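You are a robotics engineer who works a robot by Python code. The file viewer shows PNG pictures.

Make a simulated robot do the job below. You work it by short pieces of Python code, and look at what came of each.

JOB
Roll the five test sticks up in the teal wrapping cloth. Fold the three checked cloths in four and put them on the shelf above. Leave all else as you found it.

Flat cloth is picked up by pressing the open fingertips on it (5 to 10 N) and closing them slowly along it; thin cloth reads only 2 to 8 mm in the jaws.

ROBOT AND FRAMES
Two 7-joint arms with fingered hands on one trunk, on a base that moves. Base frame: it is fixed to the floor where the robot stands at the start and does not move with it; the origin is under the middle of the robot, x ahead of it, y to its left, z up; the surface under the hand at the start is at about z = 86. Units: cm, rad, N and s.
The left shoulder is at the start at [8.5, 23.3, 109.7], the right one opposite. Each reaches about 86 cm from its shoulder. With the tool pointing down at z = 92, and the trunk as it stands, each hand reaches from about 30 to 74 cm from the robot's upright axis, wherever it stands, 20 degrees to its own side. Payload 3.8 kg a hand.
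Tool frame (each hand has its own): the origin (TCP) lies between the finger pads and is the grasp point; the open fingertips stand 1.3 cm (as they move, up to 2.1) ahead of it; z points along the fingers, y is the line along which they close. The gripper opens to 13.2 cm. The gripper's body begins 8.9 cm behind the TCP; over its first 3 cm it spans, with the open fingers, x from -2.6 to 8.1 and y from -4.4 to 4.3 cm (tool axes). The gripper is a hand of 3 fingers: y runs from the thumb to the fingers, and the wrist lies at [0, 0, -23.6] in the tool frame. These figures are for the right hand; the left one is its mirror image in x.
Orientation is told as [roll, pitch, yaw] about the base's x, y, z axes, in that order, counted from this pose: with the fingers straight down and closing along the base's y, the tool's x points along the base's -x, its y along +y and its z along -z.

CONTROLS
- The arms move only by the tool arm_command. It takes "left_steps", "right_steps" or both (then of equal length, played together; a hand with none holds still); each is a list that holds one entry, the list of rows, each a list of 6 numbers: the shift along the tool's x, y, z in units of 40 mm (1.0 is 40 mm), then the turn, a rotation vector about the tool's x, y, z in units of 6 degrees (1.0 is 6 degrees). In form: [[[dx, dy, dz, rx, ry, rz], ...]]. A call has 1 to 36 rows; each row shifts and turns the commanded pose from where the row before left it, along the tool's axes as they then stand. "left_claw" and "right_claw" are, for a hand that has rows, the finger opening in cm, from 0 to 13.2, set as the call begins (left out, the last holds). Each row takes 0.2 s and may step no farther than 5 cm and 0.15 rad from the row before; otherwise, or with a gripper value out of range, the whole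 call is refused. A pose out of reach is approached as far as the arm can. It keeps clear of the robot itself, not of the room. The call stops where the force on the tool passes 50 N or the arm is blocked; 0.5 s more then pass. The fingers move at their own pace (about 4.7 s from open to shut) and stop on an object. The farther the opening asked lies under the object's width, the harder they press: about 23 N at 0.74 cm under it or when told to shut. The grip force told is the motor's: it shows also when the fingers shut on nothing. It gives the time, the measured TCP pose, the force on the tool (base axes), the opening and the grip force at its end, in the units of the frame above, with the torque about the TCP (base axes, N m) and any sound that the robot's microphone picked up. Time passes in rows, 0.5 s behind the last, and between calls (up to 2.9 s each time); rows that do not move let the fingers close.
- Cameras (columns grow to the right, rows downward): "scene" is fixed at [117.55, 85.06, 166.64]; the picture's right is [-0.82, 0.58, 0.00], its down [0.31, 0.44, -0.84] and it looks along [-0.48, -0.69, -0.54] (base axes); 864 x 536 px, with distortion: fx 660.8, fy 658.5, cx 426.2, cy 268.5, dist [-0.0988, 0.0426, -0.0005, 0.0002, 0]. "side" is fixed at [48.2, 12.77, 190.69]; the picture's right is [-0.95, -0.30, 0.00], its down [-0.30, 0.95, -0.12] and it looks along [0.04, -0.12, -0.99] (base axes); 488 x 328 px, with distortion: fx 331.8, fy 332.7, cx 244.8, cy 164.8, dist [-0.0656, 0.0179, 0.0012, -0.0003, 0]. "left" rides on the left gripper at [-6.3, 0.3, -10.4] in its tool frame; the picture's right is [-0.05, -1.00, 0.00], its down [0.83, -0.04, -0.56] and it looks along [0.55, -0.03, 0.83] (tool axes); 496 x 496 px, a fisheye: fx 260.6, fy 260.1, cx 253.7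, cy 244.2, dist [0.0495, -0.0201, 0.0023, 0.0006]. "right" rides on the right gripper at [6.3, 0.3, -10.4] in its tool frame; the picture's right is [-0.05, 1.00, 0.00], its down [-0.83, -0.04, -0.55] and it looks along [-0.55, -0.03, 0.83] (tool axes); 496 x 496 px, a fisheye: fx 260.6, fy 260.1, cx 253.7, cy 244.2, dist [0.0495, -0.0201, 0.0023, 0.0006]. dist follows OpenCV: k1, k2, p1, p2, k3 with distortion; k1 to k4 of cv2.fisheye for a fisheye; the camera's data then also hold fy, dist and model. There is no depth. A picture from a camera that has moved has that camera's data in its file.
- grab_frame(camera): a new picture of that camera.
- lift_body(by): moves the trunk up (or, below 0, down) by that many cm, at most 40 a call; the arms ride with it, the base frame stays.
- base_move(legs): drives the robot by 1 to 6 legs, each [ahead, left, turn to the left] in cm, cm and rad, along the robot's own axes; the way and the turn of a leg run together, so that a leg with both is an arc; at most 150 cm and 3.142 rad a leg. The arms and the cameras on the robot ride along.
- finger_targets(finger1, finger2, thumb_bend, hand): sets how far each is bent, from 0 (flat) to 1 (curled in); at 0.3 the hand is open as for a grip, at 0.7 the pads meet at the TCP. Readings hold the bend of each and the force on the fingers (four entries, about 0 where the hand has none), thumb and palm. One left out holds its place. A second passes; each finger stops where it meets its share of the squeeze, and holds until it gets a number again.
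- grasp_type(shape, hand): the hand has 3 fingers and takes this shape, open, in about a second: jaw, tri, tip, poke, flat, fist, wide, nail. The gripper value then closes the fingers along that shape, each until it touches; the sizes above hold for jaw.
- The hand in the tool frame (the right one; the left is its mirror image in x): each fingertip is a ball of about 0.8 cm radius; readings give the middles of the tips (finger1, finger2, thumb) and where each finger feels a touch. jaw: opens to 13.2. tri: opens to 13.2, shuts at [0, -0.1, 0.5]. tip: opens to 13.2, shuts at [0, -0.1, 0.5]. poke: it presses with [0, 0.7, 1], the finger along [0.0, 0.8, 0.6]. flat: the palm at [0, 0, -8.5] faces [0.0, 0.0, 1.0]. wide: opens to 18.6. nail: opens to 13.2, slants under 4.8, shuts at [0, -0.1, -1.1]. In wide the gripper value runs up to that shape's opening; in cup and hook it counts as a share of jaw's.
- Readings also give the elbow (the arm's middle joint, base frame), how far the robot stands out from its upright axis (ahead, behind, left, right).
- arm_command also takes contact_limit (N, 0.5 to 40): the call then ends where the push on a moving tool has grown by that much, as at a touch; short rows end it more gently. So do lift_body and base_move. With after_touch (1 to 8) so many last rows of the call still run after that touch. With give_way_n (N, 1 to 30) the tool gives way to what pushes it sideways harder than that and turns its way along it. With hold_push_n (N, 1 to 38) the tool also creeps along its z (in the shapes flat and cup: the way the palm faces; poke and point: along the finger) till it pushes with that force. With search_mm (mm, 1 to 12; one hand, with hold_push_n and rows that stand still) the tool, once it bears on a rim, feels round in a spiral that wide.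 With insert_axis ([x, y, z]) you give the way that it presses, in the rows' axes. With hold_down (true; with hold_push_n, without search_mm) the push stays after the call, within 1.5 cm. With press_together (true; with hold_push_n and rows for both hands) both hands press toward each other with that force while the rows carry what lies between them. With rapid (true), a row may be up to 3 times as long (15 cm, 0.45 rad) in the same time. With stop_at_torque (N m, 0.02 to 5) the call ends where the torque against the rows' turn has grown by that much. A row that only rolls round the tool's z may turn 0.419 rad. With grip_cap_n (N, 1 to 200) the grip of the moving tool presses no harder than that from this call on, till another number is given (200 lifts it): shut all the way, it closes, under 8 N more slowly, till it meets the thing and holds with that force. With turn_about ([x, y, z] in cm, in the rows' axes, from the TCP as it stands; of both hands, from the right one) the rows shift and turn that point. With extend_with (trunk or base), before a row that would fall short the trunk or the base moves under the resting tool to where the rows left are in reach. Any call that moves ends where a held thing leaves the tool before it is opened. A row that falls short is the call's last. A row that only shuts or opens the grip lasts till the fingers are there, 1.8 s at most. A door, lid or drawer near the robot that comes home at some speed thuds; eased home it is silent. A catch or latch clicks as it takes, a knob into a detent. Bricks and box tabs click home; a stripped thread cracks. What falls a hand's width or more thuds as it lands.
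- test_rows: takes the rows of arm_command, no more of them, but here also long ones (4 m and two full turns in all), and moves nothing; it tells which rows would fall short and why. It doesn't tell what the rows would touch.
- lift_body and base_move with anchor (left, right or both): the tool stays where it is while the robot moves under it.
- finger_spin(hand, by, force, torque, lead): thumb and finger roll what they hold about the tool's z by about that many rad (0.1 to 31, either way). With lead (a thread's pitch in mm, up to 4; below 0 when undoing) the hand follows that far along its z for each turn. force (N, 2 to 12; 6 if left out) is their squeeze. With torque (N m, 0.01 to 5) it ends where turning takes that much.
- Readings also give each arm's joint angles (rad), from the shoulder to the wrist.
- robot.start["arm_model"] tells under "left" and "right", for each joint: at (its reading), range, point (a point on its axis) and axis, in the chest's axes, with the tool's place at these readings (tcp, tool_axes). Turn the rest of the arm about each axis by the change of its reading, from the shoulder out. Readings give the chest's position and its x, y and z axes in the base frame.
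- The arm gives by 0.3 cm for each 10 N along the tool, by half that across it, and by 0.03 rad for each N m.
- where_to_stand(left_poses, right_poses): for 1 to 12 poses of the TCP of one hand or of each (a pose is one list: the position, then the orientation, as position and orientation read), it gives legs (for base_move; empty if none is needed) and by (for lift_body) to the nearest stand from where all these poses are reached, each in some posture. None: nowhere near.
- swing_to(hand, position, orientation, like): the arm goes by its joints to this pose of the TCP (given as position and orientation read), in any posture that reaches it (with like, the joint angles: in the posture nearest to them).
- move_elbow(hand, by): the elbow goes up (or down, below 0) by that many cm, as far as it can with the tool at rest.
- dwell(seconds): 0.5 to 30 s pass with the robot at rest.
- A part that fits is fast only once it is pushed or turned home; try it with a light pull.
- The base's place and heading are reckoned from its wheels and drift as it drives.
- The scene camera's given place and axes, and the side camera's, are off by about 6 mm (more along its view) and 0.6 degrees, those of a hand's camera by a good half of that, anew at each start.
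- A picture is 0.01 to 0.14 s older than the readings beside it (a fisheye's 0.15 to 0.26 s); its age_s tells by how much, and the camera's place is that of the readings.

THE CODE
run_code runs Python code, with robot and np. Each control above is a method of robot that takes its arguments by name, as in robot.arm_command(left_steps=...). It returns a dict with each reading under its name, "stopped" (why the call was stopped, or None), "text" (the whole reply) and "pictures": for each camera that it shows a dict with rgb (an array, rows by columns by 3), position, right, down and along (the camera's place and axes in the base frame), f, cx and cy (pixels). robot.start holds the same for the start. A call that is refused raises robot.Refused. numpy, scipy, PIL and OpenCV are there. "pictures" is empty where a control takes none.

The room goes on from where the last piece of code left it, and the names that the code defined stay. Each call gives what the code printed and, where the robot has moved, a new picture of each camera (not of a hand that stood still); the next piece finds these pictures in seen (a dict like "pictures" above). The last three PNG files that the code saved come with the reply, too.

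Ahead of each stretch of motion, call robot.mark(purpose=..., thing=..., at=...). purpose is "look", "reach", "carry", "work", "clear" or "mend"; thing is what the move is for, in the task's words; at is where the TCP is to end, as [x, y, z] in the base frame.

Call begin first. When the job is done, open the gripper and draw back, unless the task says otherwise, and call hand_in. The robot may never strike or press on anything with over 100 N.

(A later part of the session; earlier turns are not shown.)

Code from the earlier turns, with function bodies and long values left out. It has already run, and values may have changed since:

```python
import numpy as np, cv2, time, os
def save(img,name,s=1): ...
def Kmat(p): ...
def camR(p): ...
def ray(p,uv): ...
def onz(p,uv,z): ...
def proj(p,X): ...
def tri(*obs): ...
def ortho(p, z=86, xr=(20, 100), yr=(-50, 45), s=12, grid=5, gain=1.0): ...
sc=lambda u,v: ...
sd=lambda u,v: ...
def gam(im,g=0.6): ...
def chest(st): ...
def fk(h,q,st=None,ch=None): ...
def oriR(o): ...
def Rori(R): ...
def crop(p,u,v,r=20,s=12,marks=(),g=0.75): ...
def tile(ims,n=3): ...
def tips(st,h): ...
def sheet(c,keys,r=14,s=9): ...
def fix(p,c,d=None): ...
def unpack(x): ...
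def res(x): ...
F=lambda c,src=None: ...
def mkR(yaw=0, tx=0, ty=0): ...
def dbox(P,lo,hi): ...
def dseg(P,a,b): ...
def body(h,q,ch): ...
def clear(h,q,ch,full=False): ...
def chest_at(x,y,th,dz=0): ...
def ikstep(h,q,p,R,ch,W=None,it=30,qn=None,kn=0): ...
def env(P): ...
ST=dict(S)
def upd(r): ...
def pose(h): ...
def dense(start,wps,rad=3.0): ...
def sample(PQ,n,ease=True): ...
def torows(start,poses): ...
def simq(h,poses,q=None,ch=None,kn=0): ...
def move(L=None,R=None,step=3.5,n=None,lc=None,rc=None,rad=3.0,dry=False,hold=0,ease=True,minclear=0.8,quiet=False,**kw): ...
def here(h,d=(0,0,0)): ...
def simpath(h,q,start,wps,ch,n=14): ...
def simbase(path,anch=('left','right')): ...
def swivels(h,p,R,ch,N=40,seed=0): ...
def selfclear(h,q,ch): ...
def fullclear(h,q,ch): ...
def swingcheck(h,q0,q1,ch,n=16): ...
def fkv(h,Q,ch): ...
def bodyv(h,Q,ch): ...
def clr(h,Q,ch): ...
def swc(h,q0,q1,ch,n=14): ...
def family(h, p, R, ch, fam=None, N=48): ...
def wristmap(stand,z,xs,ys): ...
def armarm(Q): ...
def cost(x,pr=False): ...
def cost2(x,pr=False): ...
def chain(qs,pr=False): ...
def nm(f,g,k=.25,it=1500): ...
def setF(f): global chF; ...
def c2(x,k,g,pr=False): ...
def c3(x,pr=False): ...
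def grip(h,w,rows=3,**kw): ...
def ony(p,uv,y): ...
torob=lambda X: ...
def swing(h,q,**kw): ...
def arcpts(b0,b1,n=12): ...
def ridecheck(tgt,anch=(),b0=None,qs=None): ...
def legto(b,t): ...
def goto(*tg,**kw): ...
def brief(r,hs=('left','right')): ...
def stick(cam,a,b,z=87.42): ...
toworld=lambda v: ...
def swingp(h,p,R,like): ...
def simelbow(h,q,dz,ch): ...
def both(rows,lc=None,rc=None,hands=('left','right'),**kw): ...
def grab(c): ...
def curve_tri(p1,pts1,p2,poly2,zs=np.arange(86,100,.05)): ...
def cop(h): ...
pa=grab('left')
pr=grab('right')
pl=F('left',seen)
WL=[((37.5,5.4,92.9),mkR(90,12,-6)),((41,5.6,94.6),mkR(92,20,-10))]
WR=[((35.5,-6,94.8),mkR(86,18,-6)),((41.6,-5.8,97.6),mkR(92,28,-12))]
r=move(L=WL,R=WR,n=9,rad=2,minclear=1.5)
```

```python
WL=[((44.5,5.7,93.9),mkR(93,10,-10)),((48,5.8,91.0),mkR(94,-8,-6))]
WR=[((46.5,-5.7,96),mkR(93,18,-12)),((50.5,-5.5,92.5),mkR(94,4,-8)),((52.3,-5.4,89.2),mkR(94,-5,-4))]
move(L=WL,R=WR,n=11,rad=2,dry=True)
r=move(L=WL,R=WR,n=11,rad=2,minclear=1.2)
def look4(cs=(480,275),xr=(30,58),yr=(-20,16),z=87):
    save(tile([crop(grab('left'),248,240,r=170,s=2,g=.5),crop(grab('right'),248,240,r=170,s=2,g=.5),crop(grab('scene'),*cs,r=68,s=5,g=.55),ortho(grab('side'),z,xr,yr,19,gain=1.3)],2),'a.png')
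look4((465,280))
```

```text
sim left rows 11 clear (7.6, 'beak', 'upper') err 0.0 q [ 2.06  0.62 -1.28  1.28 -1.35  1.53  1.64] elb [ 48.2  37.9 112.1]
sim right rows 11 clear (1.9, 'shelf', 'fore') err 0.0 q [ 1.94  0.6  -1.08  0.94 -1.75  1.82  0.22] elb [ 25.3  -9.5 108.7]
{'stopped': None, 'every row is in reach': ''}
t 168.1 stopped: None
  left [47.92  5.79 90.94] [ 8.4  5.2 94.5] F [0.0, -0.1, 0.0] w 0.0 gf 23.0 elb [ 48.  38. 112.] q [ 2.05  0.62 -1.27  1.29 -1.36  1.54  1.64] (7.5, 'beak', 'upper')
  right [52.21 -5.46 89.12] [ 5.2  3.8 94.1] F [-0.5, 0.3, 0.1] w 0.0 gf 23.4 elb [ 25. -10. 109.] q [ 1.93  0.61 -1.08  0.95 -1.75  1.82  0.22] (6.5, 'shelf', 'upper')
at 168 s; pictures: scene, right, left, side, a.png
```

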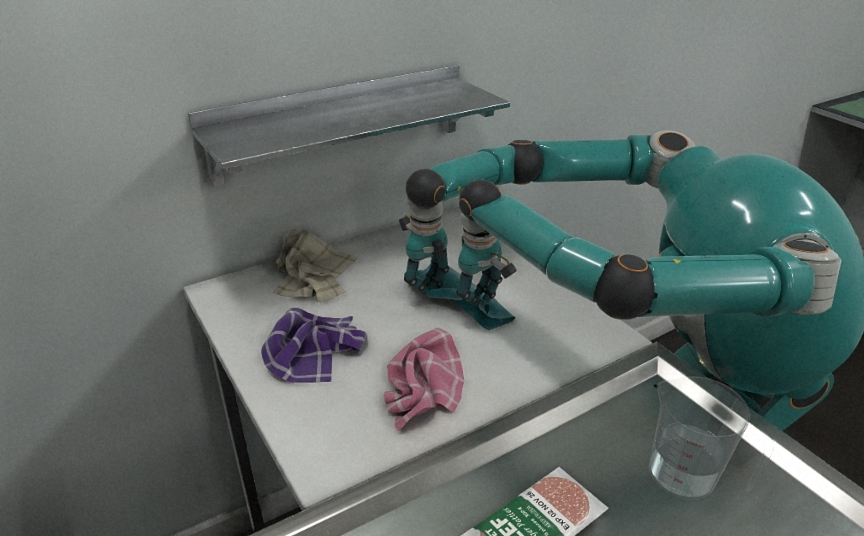

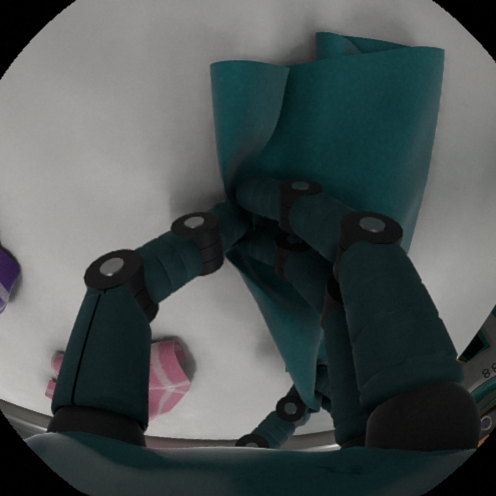

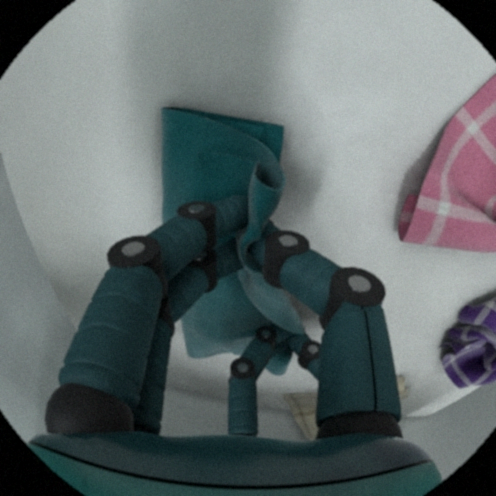

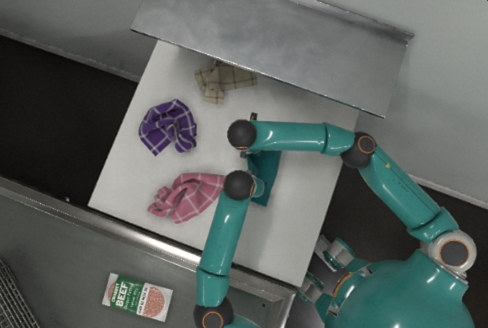

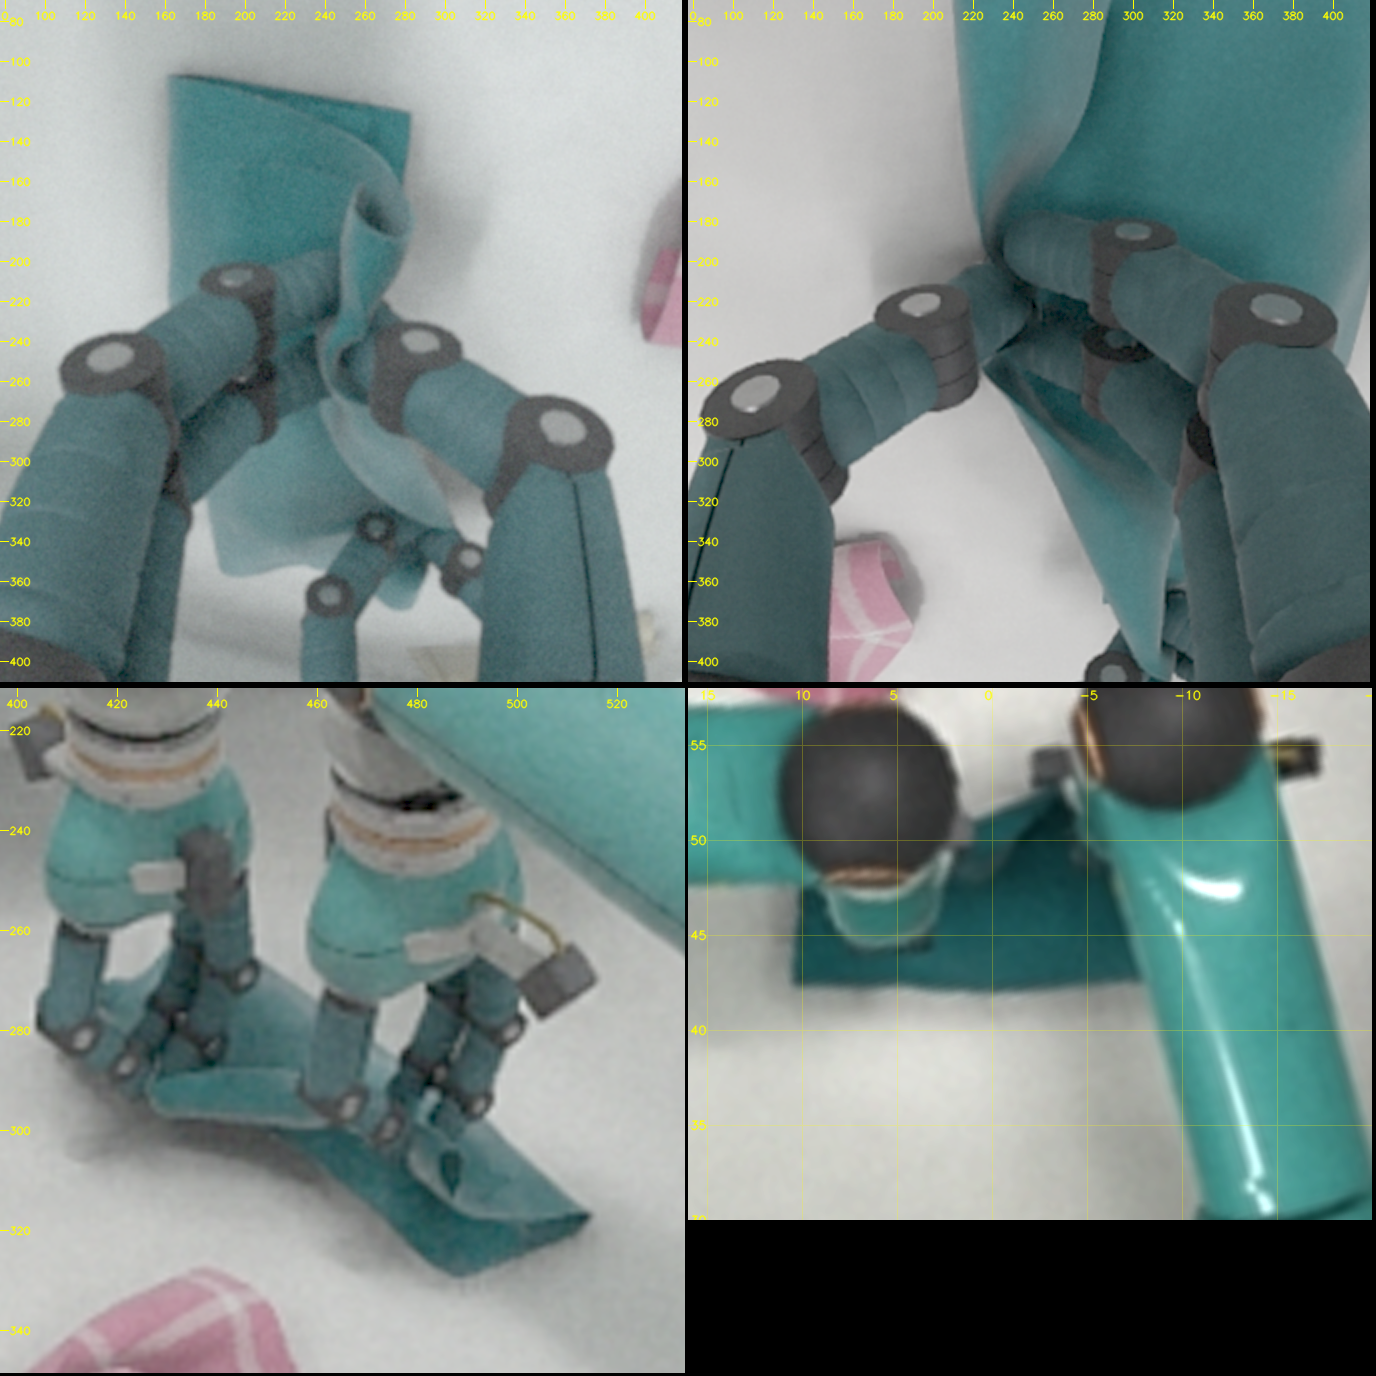

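```python
robot.mark(purpose='work',thing='teal wrapping cloth: stroke the end down',at=[53.6,6,87.7])
both(2,lc=1.6,rc=1.6)
r=move(L=[((49,5.6,90.1),mkR(94,-2,-3)),((51.6,5.6,88.9),mkR(94,0,-2)),((52.8,5.7,87.8),mkR(94,0,-1)),((54,5.8,87.65),mkR(94,0,-1))],R=[((53,-5.4,87.85),mkR(94,0,-2)),((55.3,-5.3,87.75),mkR(94,1,-2))],n=9,rad=.8,ease=False)
robot.mark(purpose='clear',thing='teal wrapping cloth',at=[54,10,95])
r=move(L=[((54.3,6,91),mkR(94,2,-4)),((53,12,96),mkR(94,3,-6))],R=[((55.3,-5.3,91),mkR(94,6,-4)),((52,-3.5,93.5),mkR(94,12,-6))],rad=1.5)
look4((465,290))
```

```text
t 169.2 stopped: None
  left [47.96  5.81 90.94] [ 8.3  5.2 94.6] F [-0.1, 0.0, 0.2] w 1.67 gf 0.1 elb [ 48.  38. 112.] q [ 2.05  0.62 -1.27  1.29 -1.36  1.54  1.65] (7.5, 'beak', 'upper')
  right [52.23 -5.45 89.11] [ 5.2  3.9 94.1] F [0.2, 0.1, 0.1] w 1.62 gf 0.0 elb [ 25. -10. 109.] q [ 1.93  0.61 -1.08  0.96 -1.75  1.82  0.22] (6.5, 'shelf', 'upper')
t 171.4 stopped: None
  left [53.97  5.8  87.64] [ 0.   1.1 93.7] F [-0.4, -0.2, 0.2] w 1.58 gf 0.0 elb [ 47.  35. 111.] q [ 2.06  0.54 -1.36  1.08 -1.48  1.54  1.5 ] (8.5, 'beak', 'upper')
  right [55.35 -5.24 87.83] [-0.4  1.8 93.9] F [0.2, -0.1, 0.2] w 1.6 gf 0.1 elb [ 26.  -9. 108.] q [ 1.92  0.57 -1.06  0.87 -1.78  1.7   0.17] (7.4, 'brk', 'upper')
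t 172.9 stopped: None
  left [53.02 11.98 96.04] [-2.5  6.1 94. ] F [-0.2, -0.2, 0.2] w 1.58 gf 0.1 elb [ 49.  44. 116.] q [ 2.12  0.84 -1.28  1.48 -1.43  1.58  1.66] (7.9, 'beak', 'upper')
  right [51.96 -3.46 93.45] [-11.9   6.8  93.4] F [0.2, -0.5, 0.2] w 1.6 gf 0.1 elb [ 21. -15. 109.] q [ 1.89  0.8  -1.01  1.44 -1.82  1.7   0.48] (3.6, 'brk', 'fore')
at 173 s; pictures: scene, right, left, side, a.png
```

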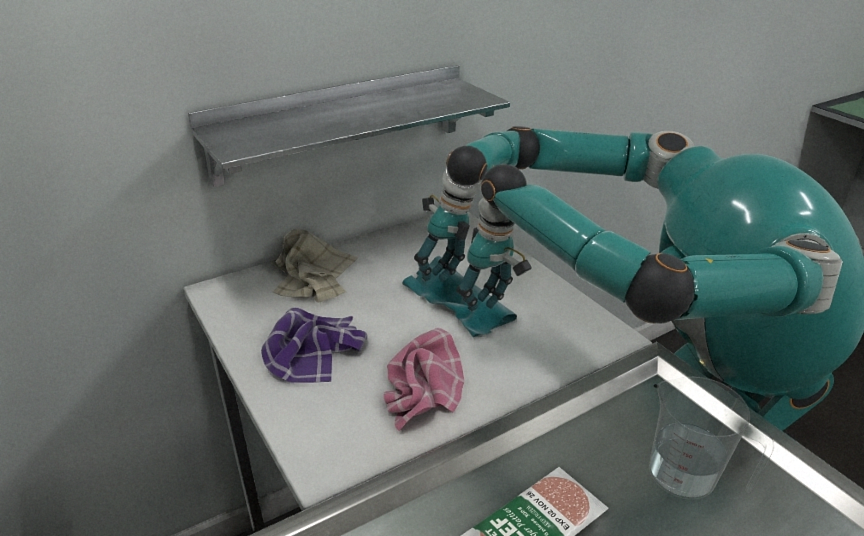

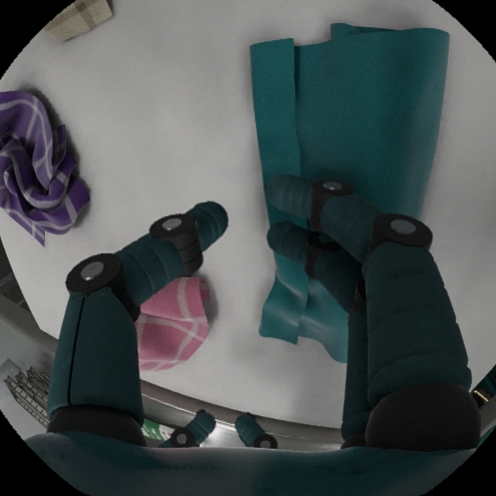

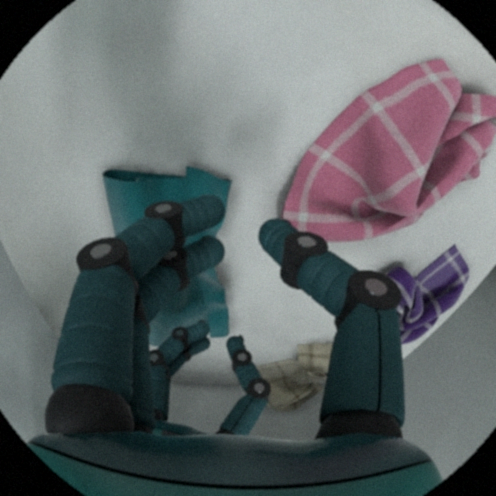

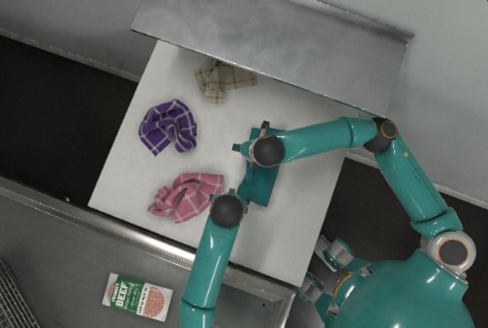

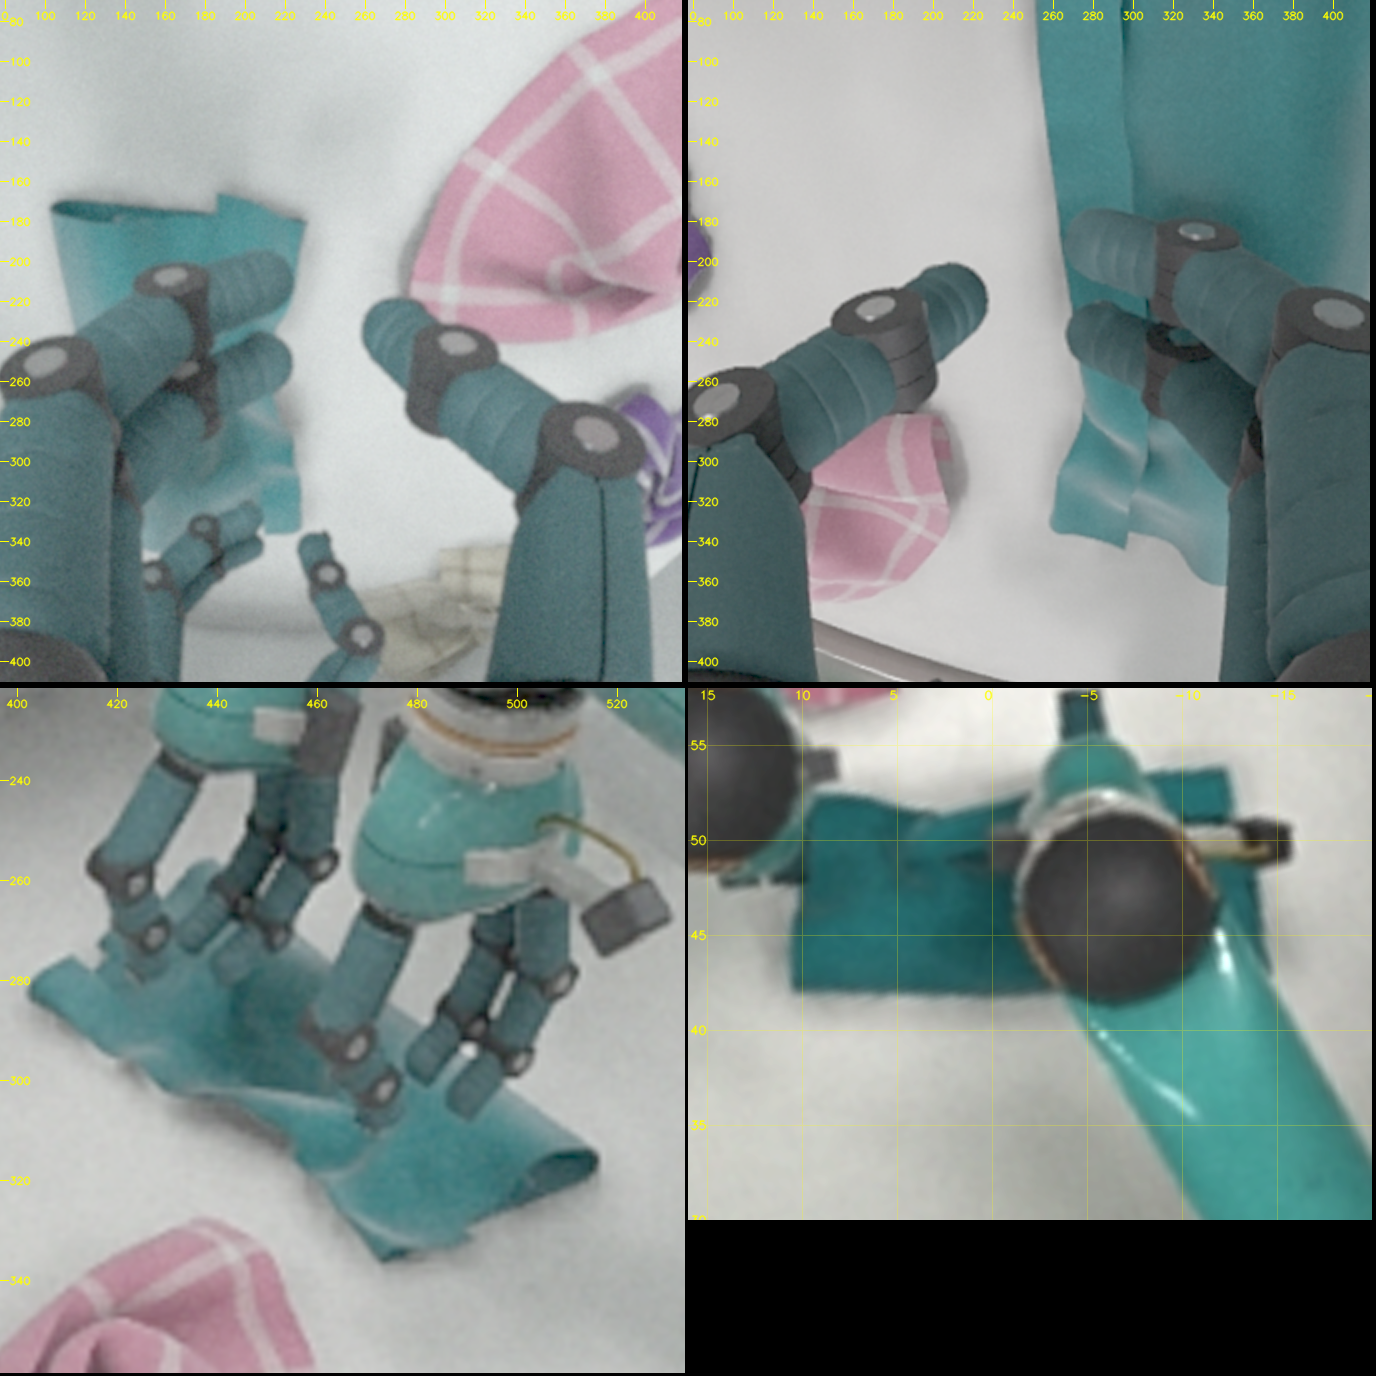

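```python
WR=[((38,0,96),mkR(100,25,-5)),((22,1,100),mkR(115,20,0)),((15,-1,103),mkR(120,10,0))]
WL=[((52,10,96),mkR(93,2,-7)),((46,-1,93.5),mkR(92,0,-8))]
move(R=WR,dry=True)
robot.mark(purpose='clear',thing='teal wrapping cloth',at=[15,-1,103])
move(R=WR,L=[((51,11,96.5),mkR(93,2,-7))],lc=9.6,rc=4.5,minclear=1.5)
ps=grab('scene'); pd=grab('side'); pl=grab('left')
save(tile([crop(ps,460,295,r=68,s=5,g=.55),ortho(pd,87,(34,62),(-20,16),19,gain=1.5),crop(pl,200,250,r=170,s=2,g=.5),ortho(pl,87.3,(34,62),(-20,16),19,gain=1.5)],2),'a.png')
```

```text
sim right rows 13 clear (3.1, 'shelf', 'fore') err 8.32 q [ 1.49  1.35  0.01  2.49 -0.89  1.99  0.7 ] elb [  2.9 -24.6 109.7]
{'stopped': None, 'right hand would fall short': 'row 9, 10, 11 (row 9: joint 4, 6 at its end (1 is at the shoulder); short by 1.3 cm and 0.017 rad; another posture of the arm reaches the last pose; with extend_with the robot looks for a place from which the rows are in reach)'}
sim right rows 13 clear (3.1, 'shelf', 'fore') err 8.32 q [ 1.49  1.35  0.01  2.49 -0.89  1.99  0.7 ] elb [  2.9 -24.6 109.7]
t 175.5 stopped: None
  left [51.55 11.2  96.4 ] [-1.9  6.9 93.3] F [-0.6, -0.3, 0.2] w 9.49 gf 0.1 elb [ 49.  44. 116.] q [ 2.14  0.83 -1.29  1.51 -1.41  1.56  1.68] (8.3, 'beak', 'upper')
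  right [25.93  0.6  99.14] [-19.3   8.4 110.1] F [0.0, -0.2, 0.3] w 4.45 gf 0.0 elb [  9. -23. 105.] q [ 1.48  1.11 -0.26  2.51 -1.44  2.01  0.78] (6.5, 'wall', 'upper')
  extra {'right hand out of reach, approached as far as the arm can': 'row 9 (row 9: joint 4, 6 at its end (1 is at the shoulder); short by 1.3 cm and 0.017 rad)'}
at 176 s; pictures: scene, right, left, side, a.png
```

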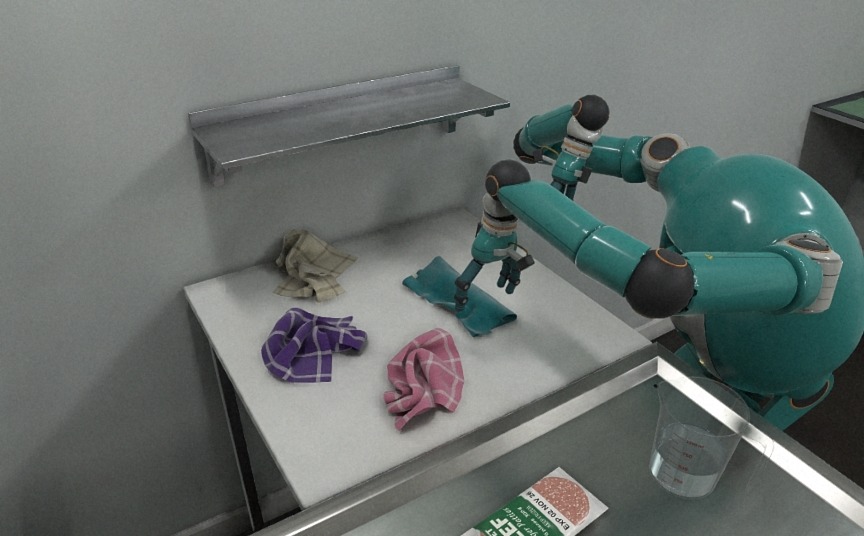

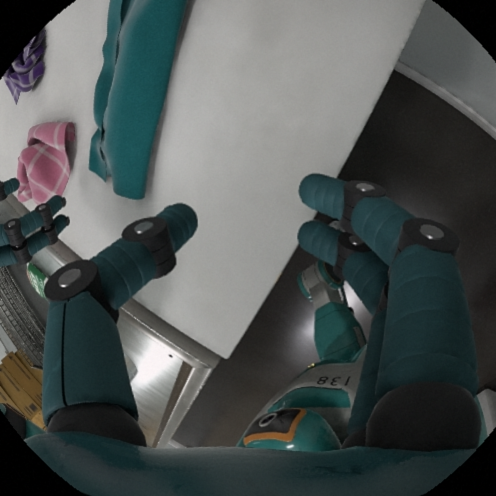

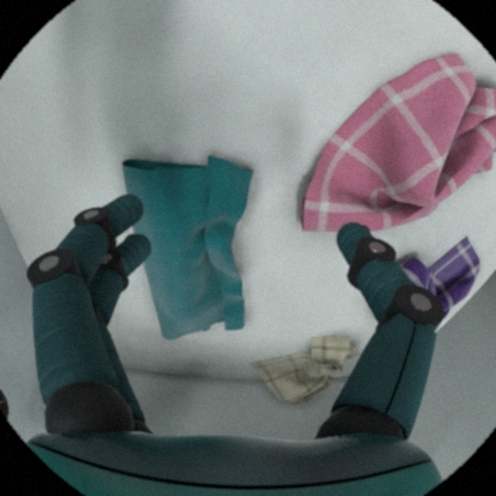

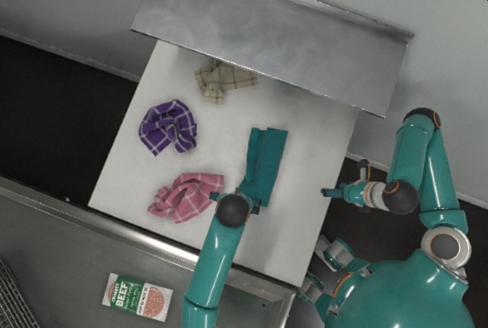

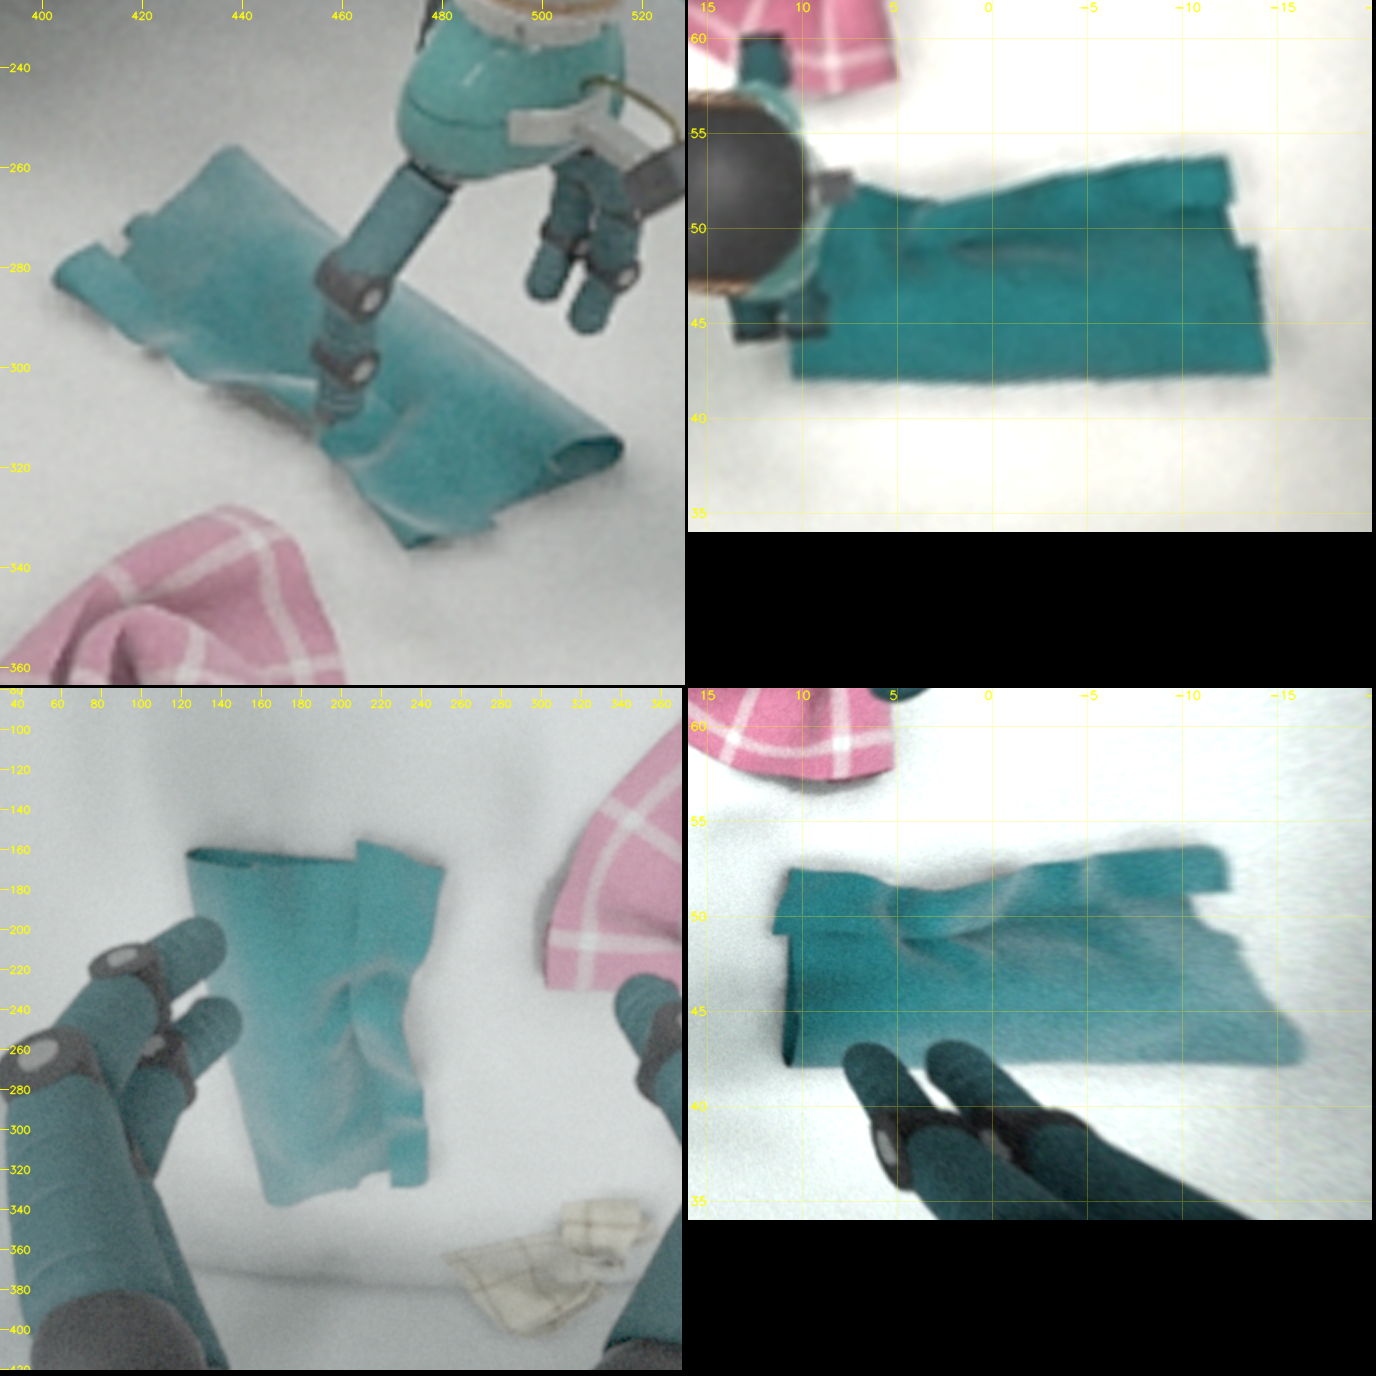

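```python
_move=move
def move(L=None,R=None,force=False,**kw):
    if not kw.get('dry') and not force:
        for h,w in(('left',L),('right',R)):
            if w is None: continue
            e=max(s[1] for s in simq(h,sample(dense(pose(h),w,kw.get('rad',3.0)),10)))
            if e>.6: raise RuntimeError('%s out of reach by %.1f'%(h,e))
    return _move(L=L,R=R,**kw)
robot.mark(purpose='reach',thing='teal roll',at=[45.4,-2.8,87.65])
WR=[((21,-7,98),mkR(110,12,0)),((12,-13,99),mkR(110,0,0))]
WL=[((47,1,95),mkR(92,0,-8)),((45.4,-2.6,91.5),mkR(92,0,-8))]
move(L=WL,R=WR,lc=7.0,minclear=2)
pl=grab('left'); save(tile([crop(pl,248,240,r=170,s=2,g=.5),crop(grab('scene'),460,295,r=68,s=5,g=.55)],2),'a.png')
```

```text
Traceback (most recent call last):
  File "code79", line 13, in <module>
    move(L=WL,R=WR,lc=7.0,minclear=2)
    ~~~~^^^^^^^^^^^^^^^^^^^^^^^^^^^^^
  File "code79", line 8, in move
    if e>.6: raise RuntimeError('%s out of reach by %.1f'%(h,e))
             ^^^^^^^^^^^^^^^^^^^^^^^^^^^^^^^^^^^^^^^^^^^^^^^^^^^
RuntimeError: right out of reach by 6.0
at 176 s; pictures: none, as the robot has not moved
```

```python
for WR in ([((22,-8,97),mkR(110,8,0)),((13,-16,98),mkR(110,0,0))],[((23,-6,96),mkR(110,0,0)),((14,-14,98),mkR(110,-5,5))],[((23,-7,97),mkR(110,5,0)),((13,-14,100),mkR(110,-3,3))]):
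    ps_=sample(dense(pose('right'),WR),10); sm=simq('right',ps_); print([round(s[1],1) for s in sm],min(s[2] for s in sm),sm[-1][0].round(2),fk('right',sm[-1][0],ST)[2][3].round(0))
    move(R=WR,dry=True)
```

```text
[0.0, 0.0, 0.0, 0.0, 0.0, 0.0, 0.0, 0.0, 0.0, 0.0] (3.3, 'wall', 'upper') [ 0.39  1.61  0.62  2.22 -1.22  1.99  0.04] [-13. -24. 109.]
sim right rows 8 clear (3.3, 'wall', 'upper') err 0.0 q [ 0.39  1.61  0.62  2.22 -1.22  1.99  0.04] elb [-12.9 -23.6 108.7]
{'stopped': None, 'every row is in reach': ''}
[0.0, 0.0, 0.0, 0.0, 0.0, 0.0, 0.0, 0.0, 0.0, 0.0] (2.8, 'shelf', 'fore') [ 0.65  1.65  0.31  2.17 -1.11  1.97  0.1 ] [-10. -24. 110.]
sim right rows 8 clear (2.8, 'shelf', 'fore') err 0.0 q [ 0.65  1.65  0.31  2.17 -1.11  1.97  0.09] elb [-10.4 -24.1 110.1]
{'stopped': None, 'every row is in reach': ''}
[0.0, 0.0, 0.0, 0.0, 0.0, 0.0, 0.0, 0.0, 0.0, 0.0] (3.3, 'wall', 'upper') [ 0.52  1.68  0.51  2.19 -1.08  1.99  0.1 ] [-12. -24. 111.]
sim right rows 8 clear (3.3, 'wall', 'upper') err 0.0 q [ 0.52  1.68  0.51  2.19 -1.08  1.99  0.1 ] elb [-11.6 -23.7 111.2]
{'stopped': None, 'every row is in reach': ''}
at 176 s; pictures: scene, side
```

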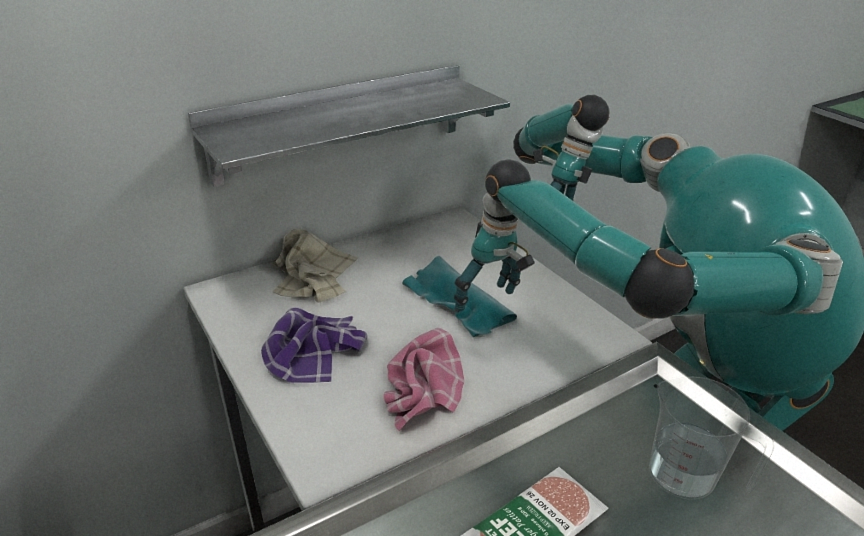

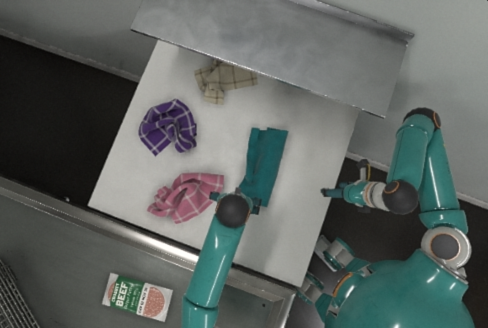

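```python
qp=np.array([2.15,1.78,-0.88,2.36,-0.8,1.85,0.3]); v=swc('right',np.array(ST['right_joint angles']),qp,chest(ST),20); print(v,fk('right',qp,ST)[0])
assert v[2]>3
robot.mark(purpose='clear',thing='right hand out of the roll\'s way',at=[float(a) for a in fk('right',qp,ST)[0]])
swing('right',qp)
robot.mark(purpose='reach',thing='teal roll',at=[45.4,-2.8,87.65])
move(L=[((47,1,95),mkR(92,0,-11)),((45.4,-2.2,91.3),mkR(92,0,-11))],lc=7.0)
pl=grab('left'); save(tile([crop(pl,248,240,r=170,s=2,g=.5),crop(grab('scene'),460,295,r=68,s=5,g=.55)],2),'a.png')
```

```text
(np.float64(1.4271216235992872), np.float64(0.0), np.float64(4.875983143788652), np.float64(14.486272659859274)) [ 14.212  -4.121 106.538]
t 177.5 stopped: None
  right [ 14.19  -4.1  106.52] [ -0.1  -0.4 118.3] F [0.1, 0.0, 0.1] w 4.45 gf 0.0 elb [ -7. -23. 120.] q [ 2.15  1.78 -0.88  2.36 -0.8   1.85  0.3 ] (5.5, 'wall', 'upper')
t 179.2 stopped: None
  left [45.33 -2.19 91.31] [ 0.5 10.8 92.1] F [-0.3, 0.0, 0.3] w 6.97 gf 0.0 elb [ 45.  32. 113.] q [ 2.13  0.44 -1.32  1.18 -1.47  1.42  1.7 ] (11.2, 'beak', 'upper')
at 179 s; pictures: scene, right, left, side, a.png
```

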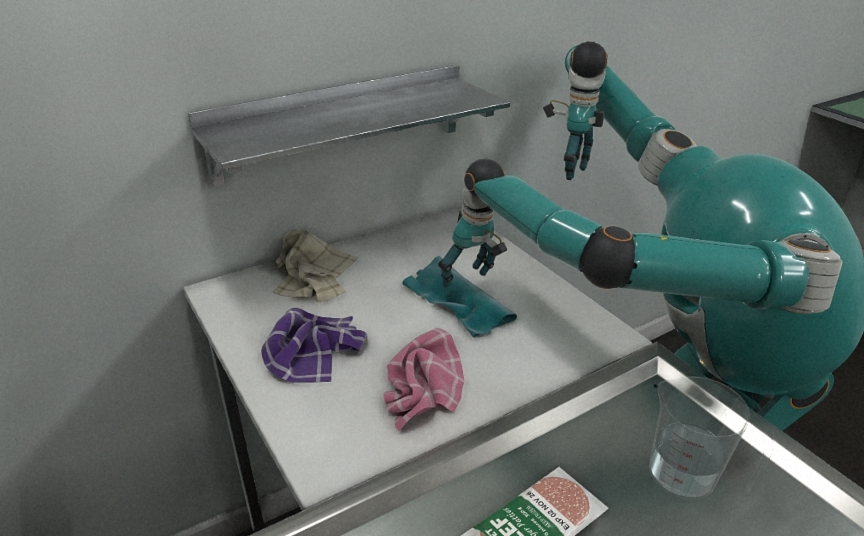

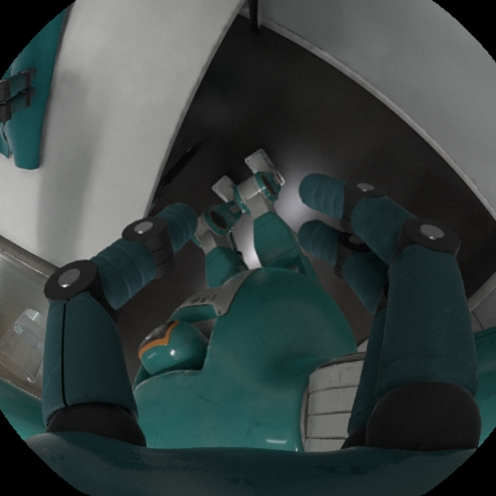

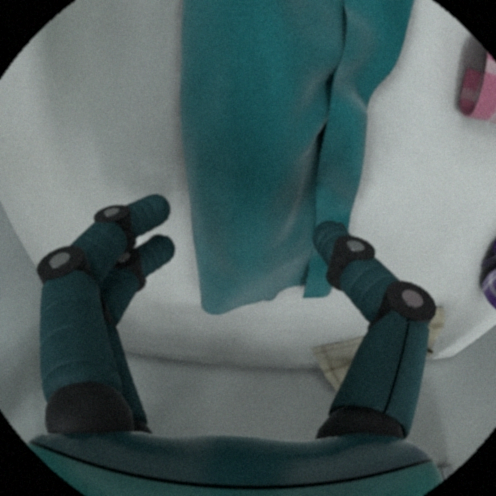

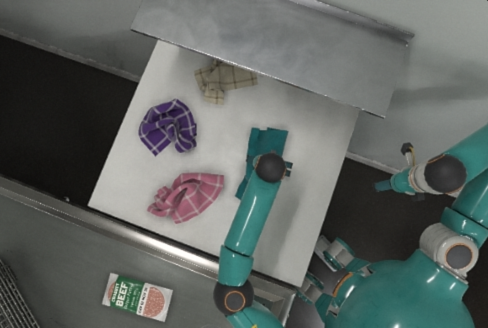

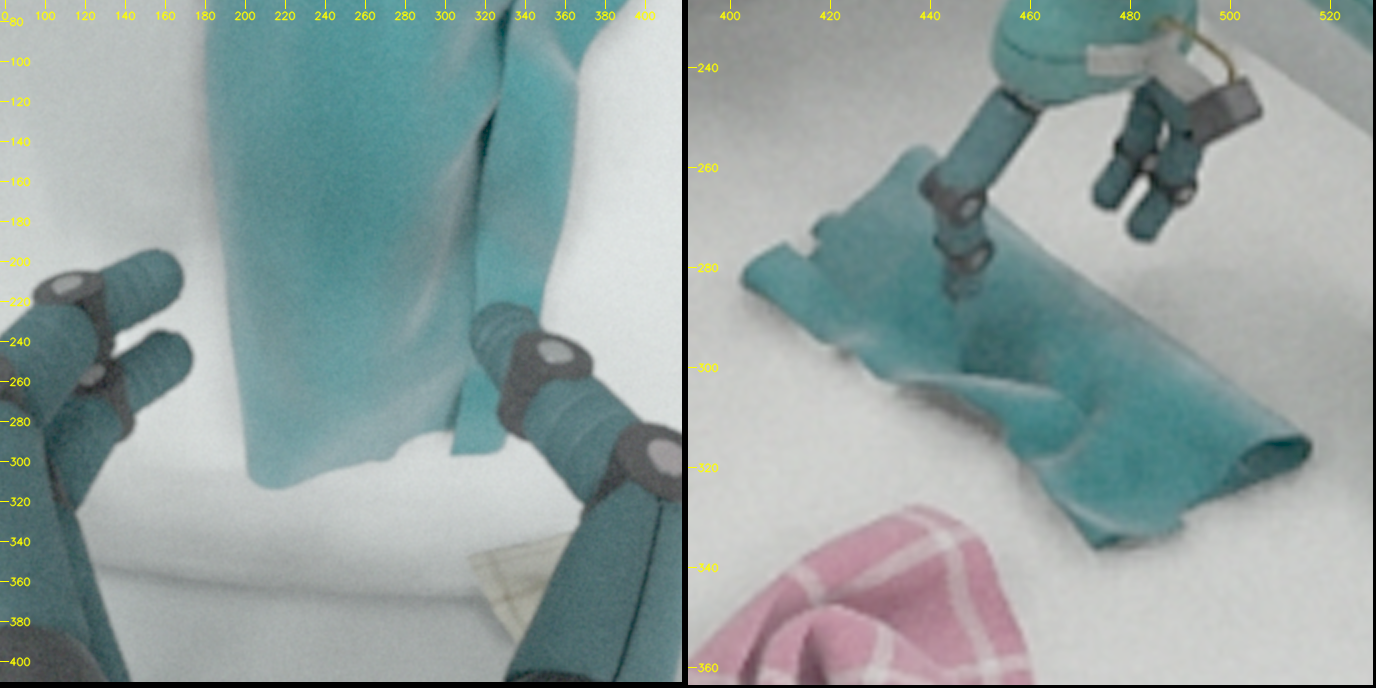

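```python
look4()
save(grab('scene')['rgb'],'b.png',1.6)
save(ortho(grab('side'),86,(15,100),(-45,45),11,gain=1.2),'c.png')
```

```text
at 179 s; pictures: a.png, b.png, c.png
```

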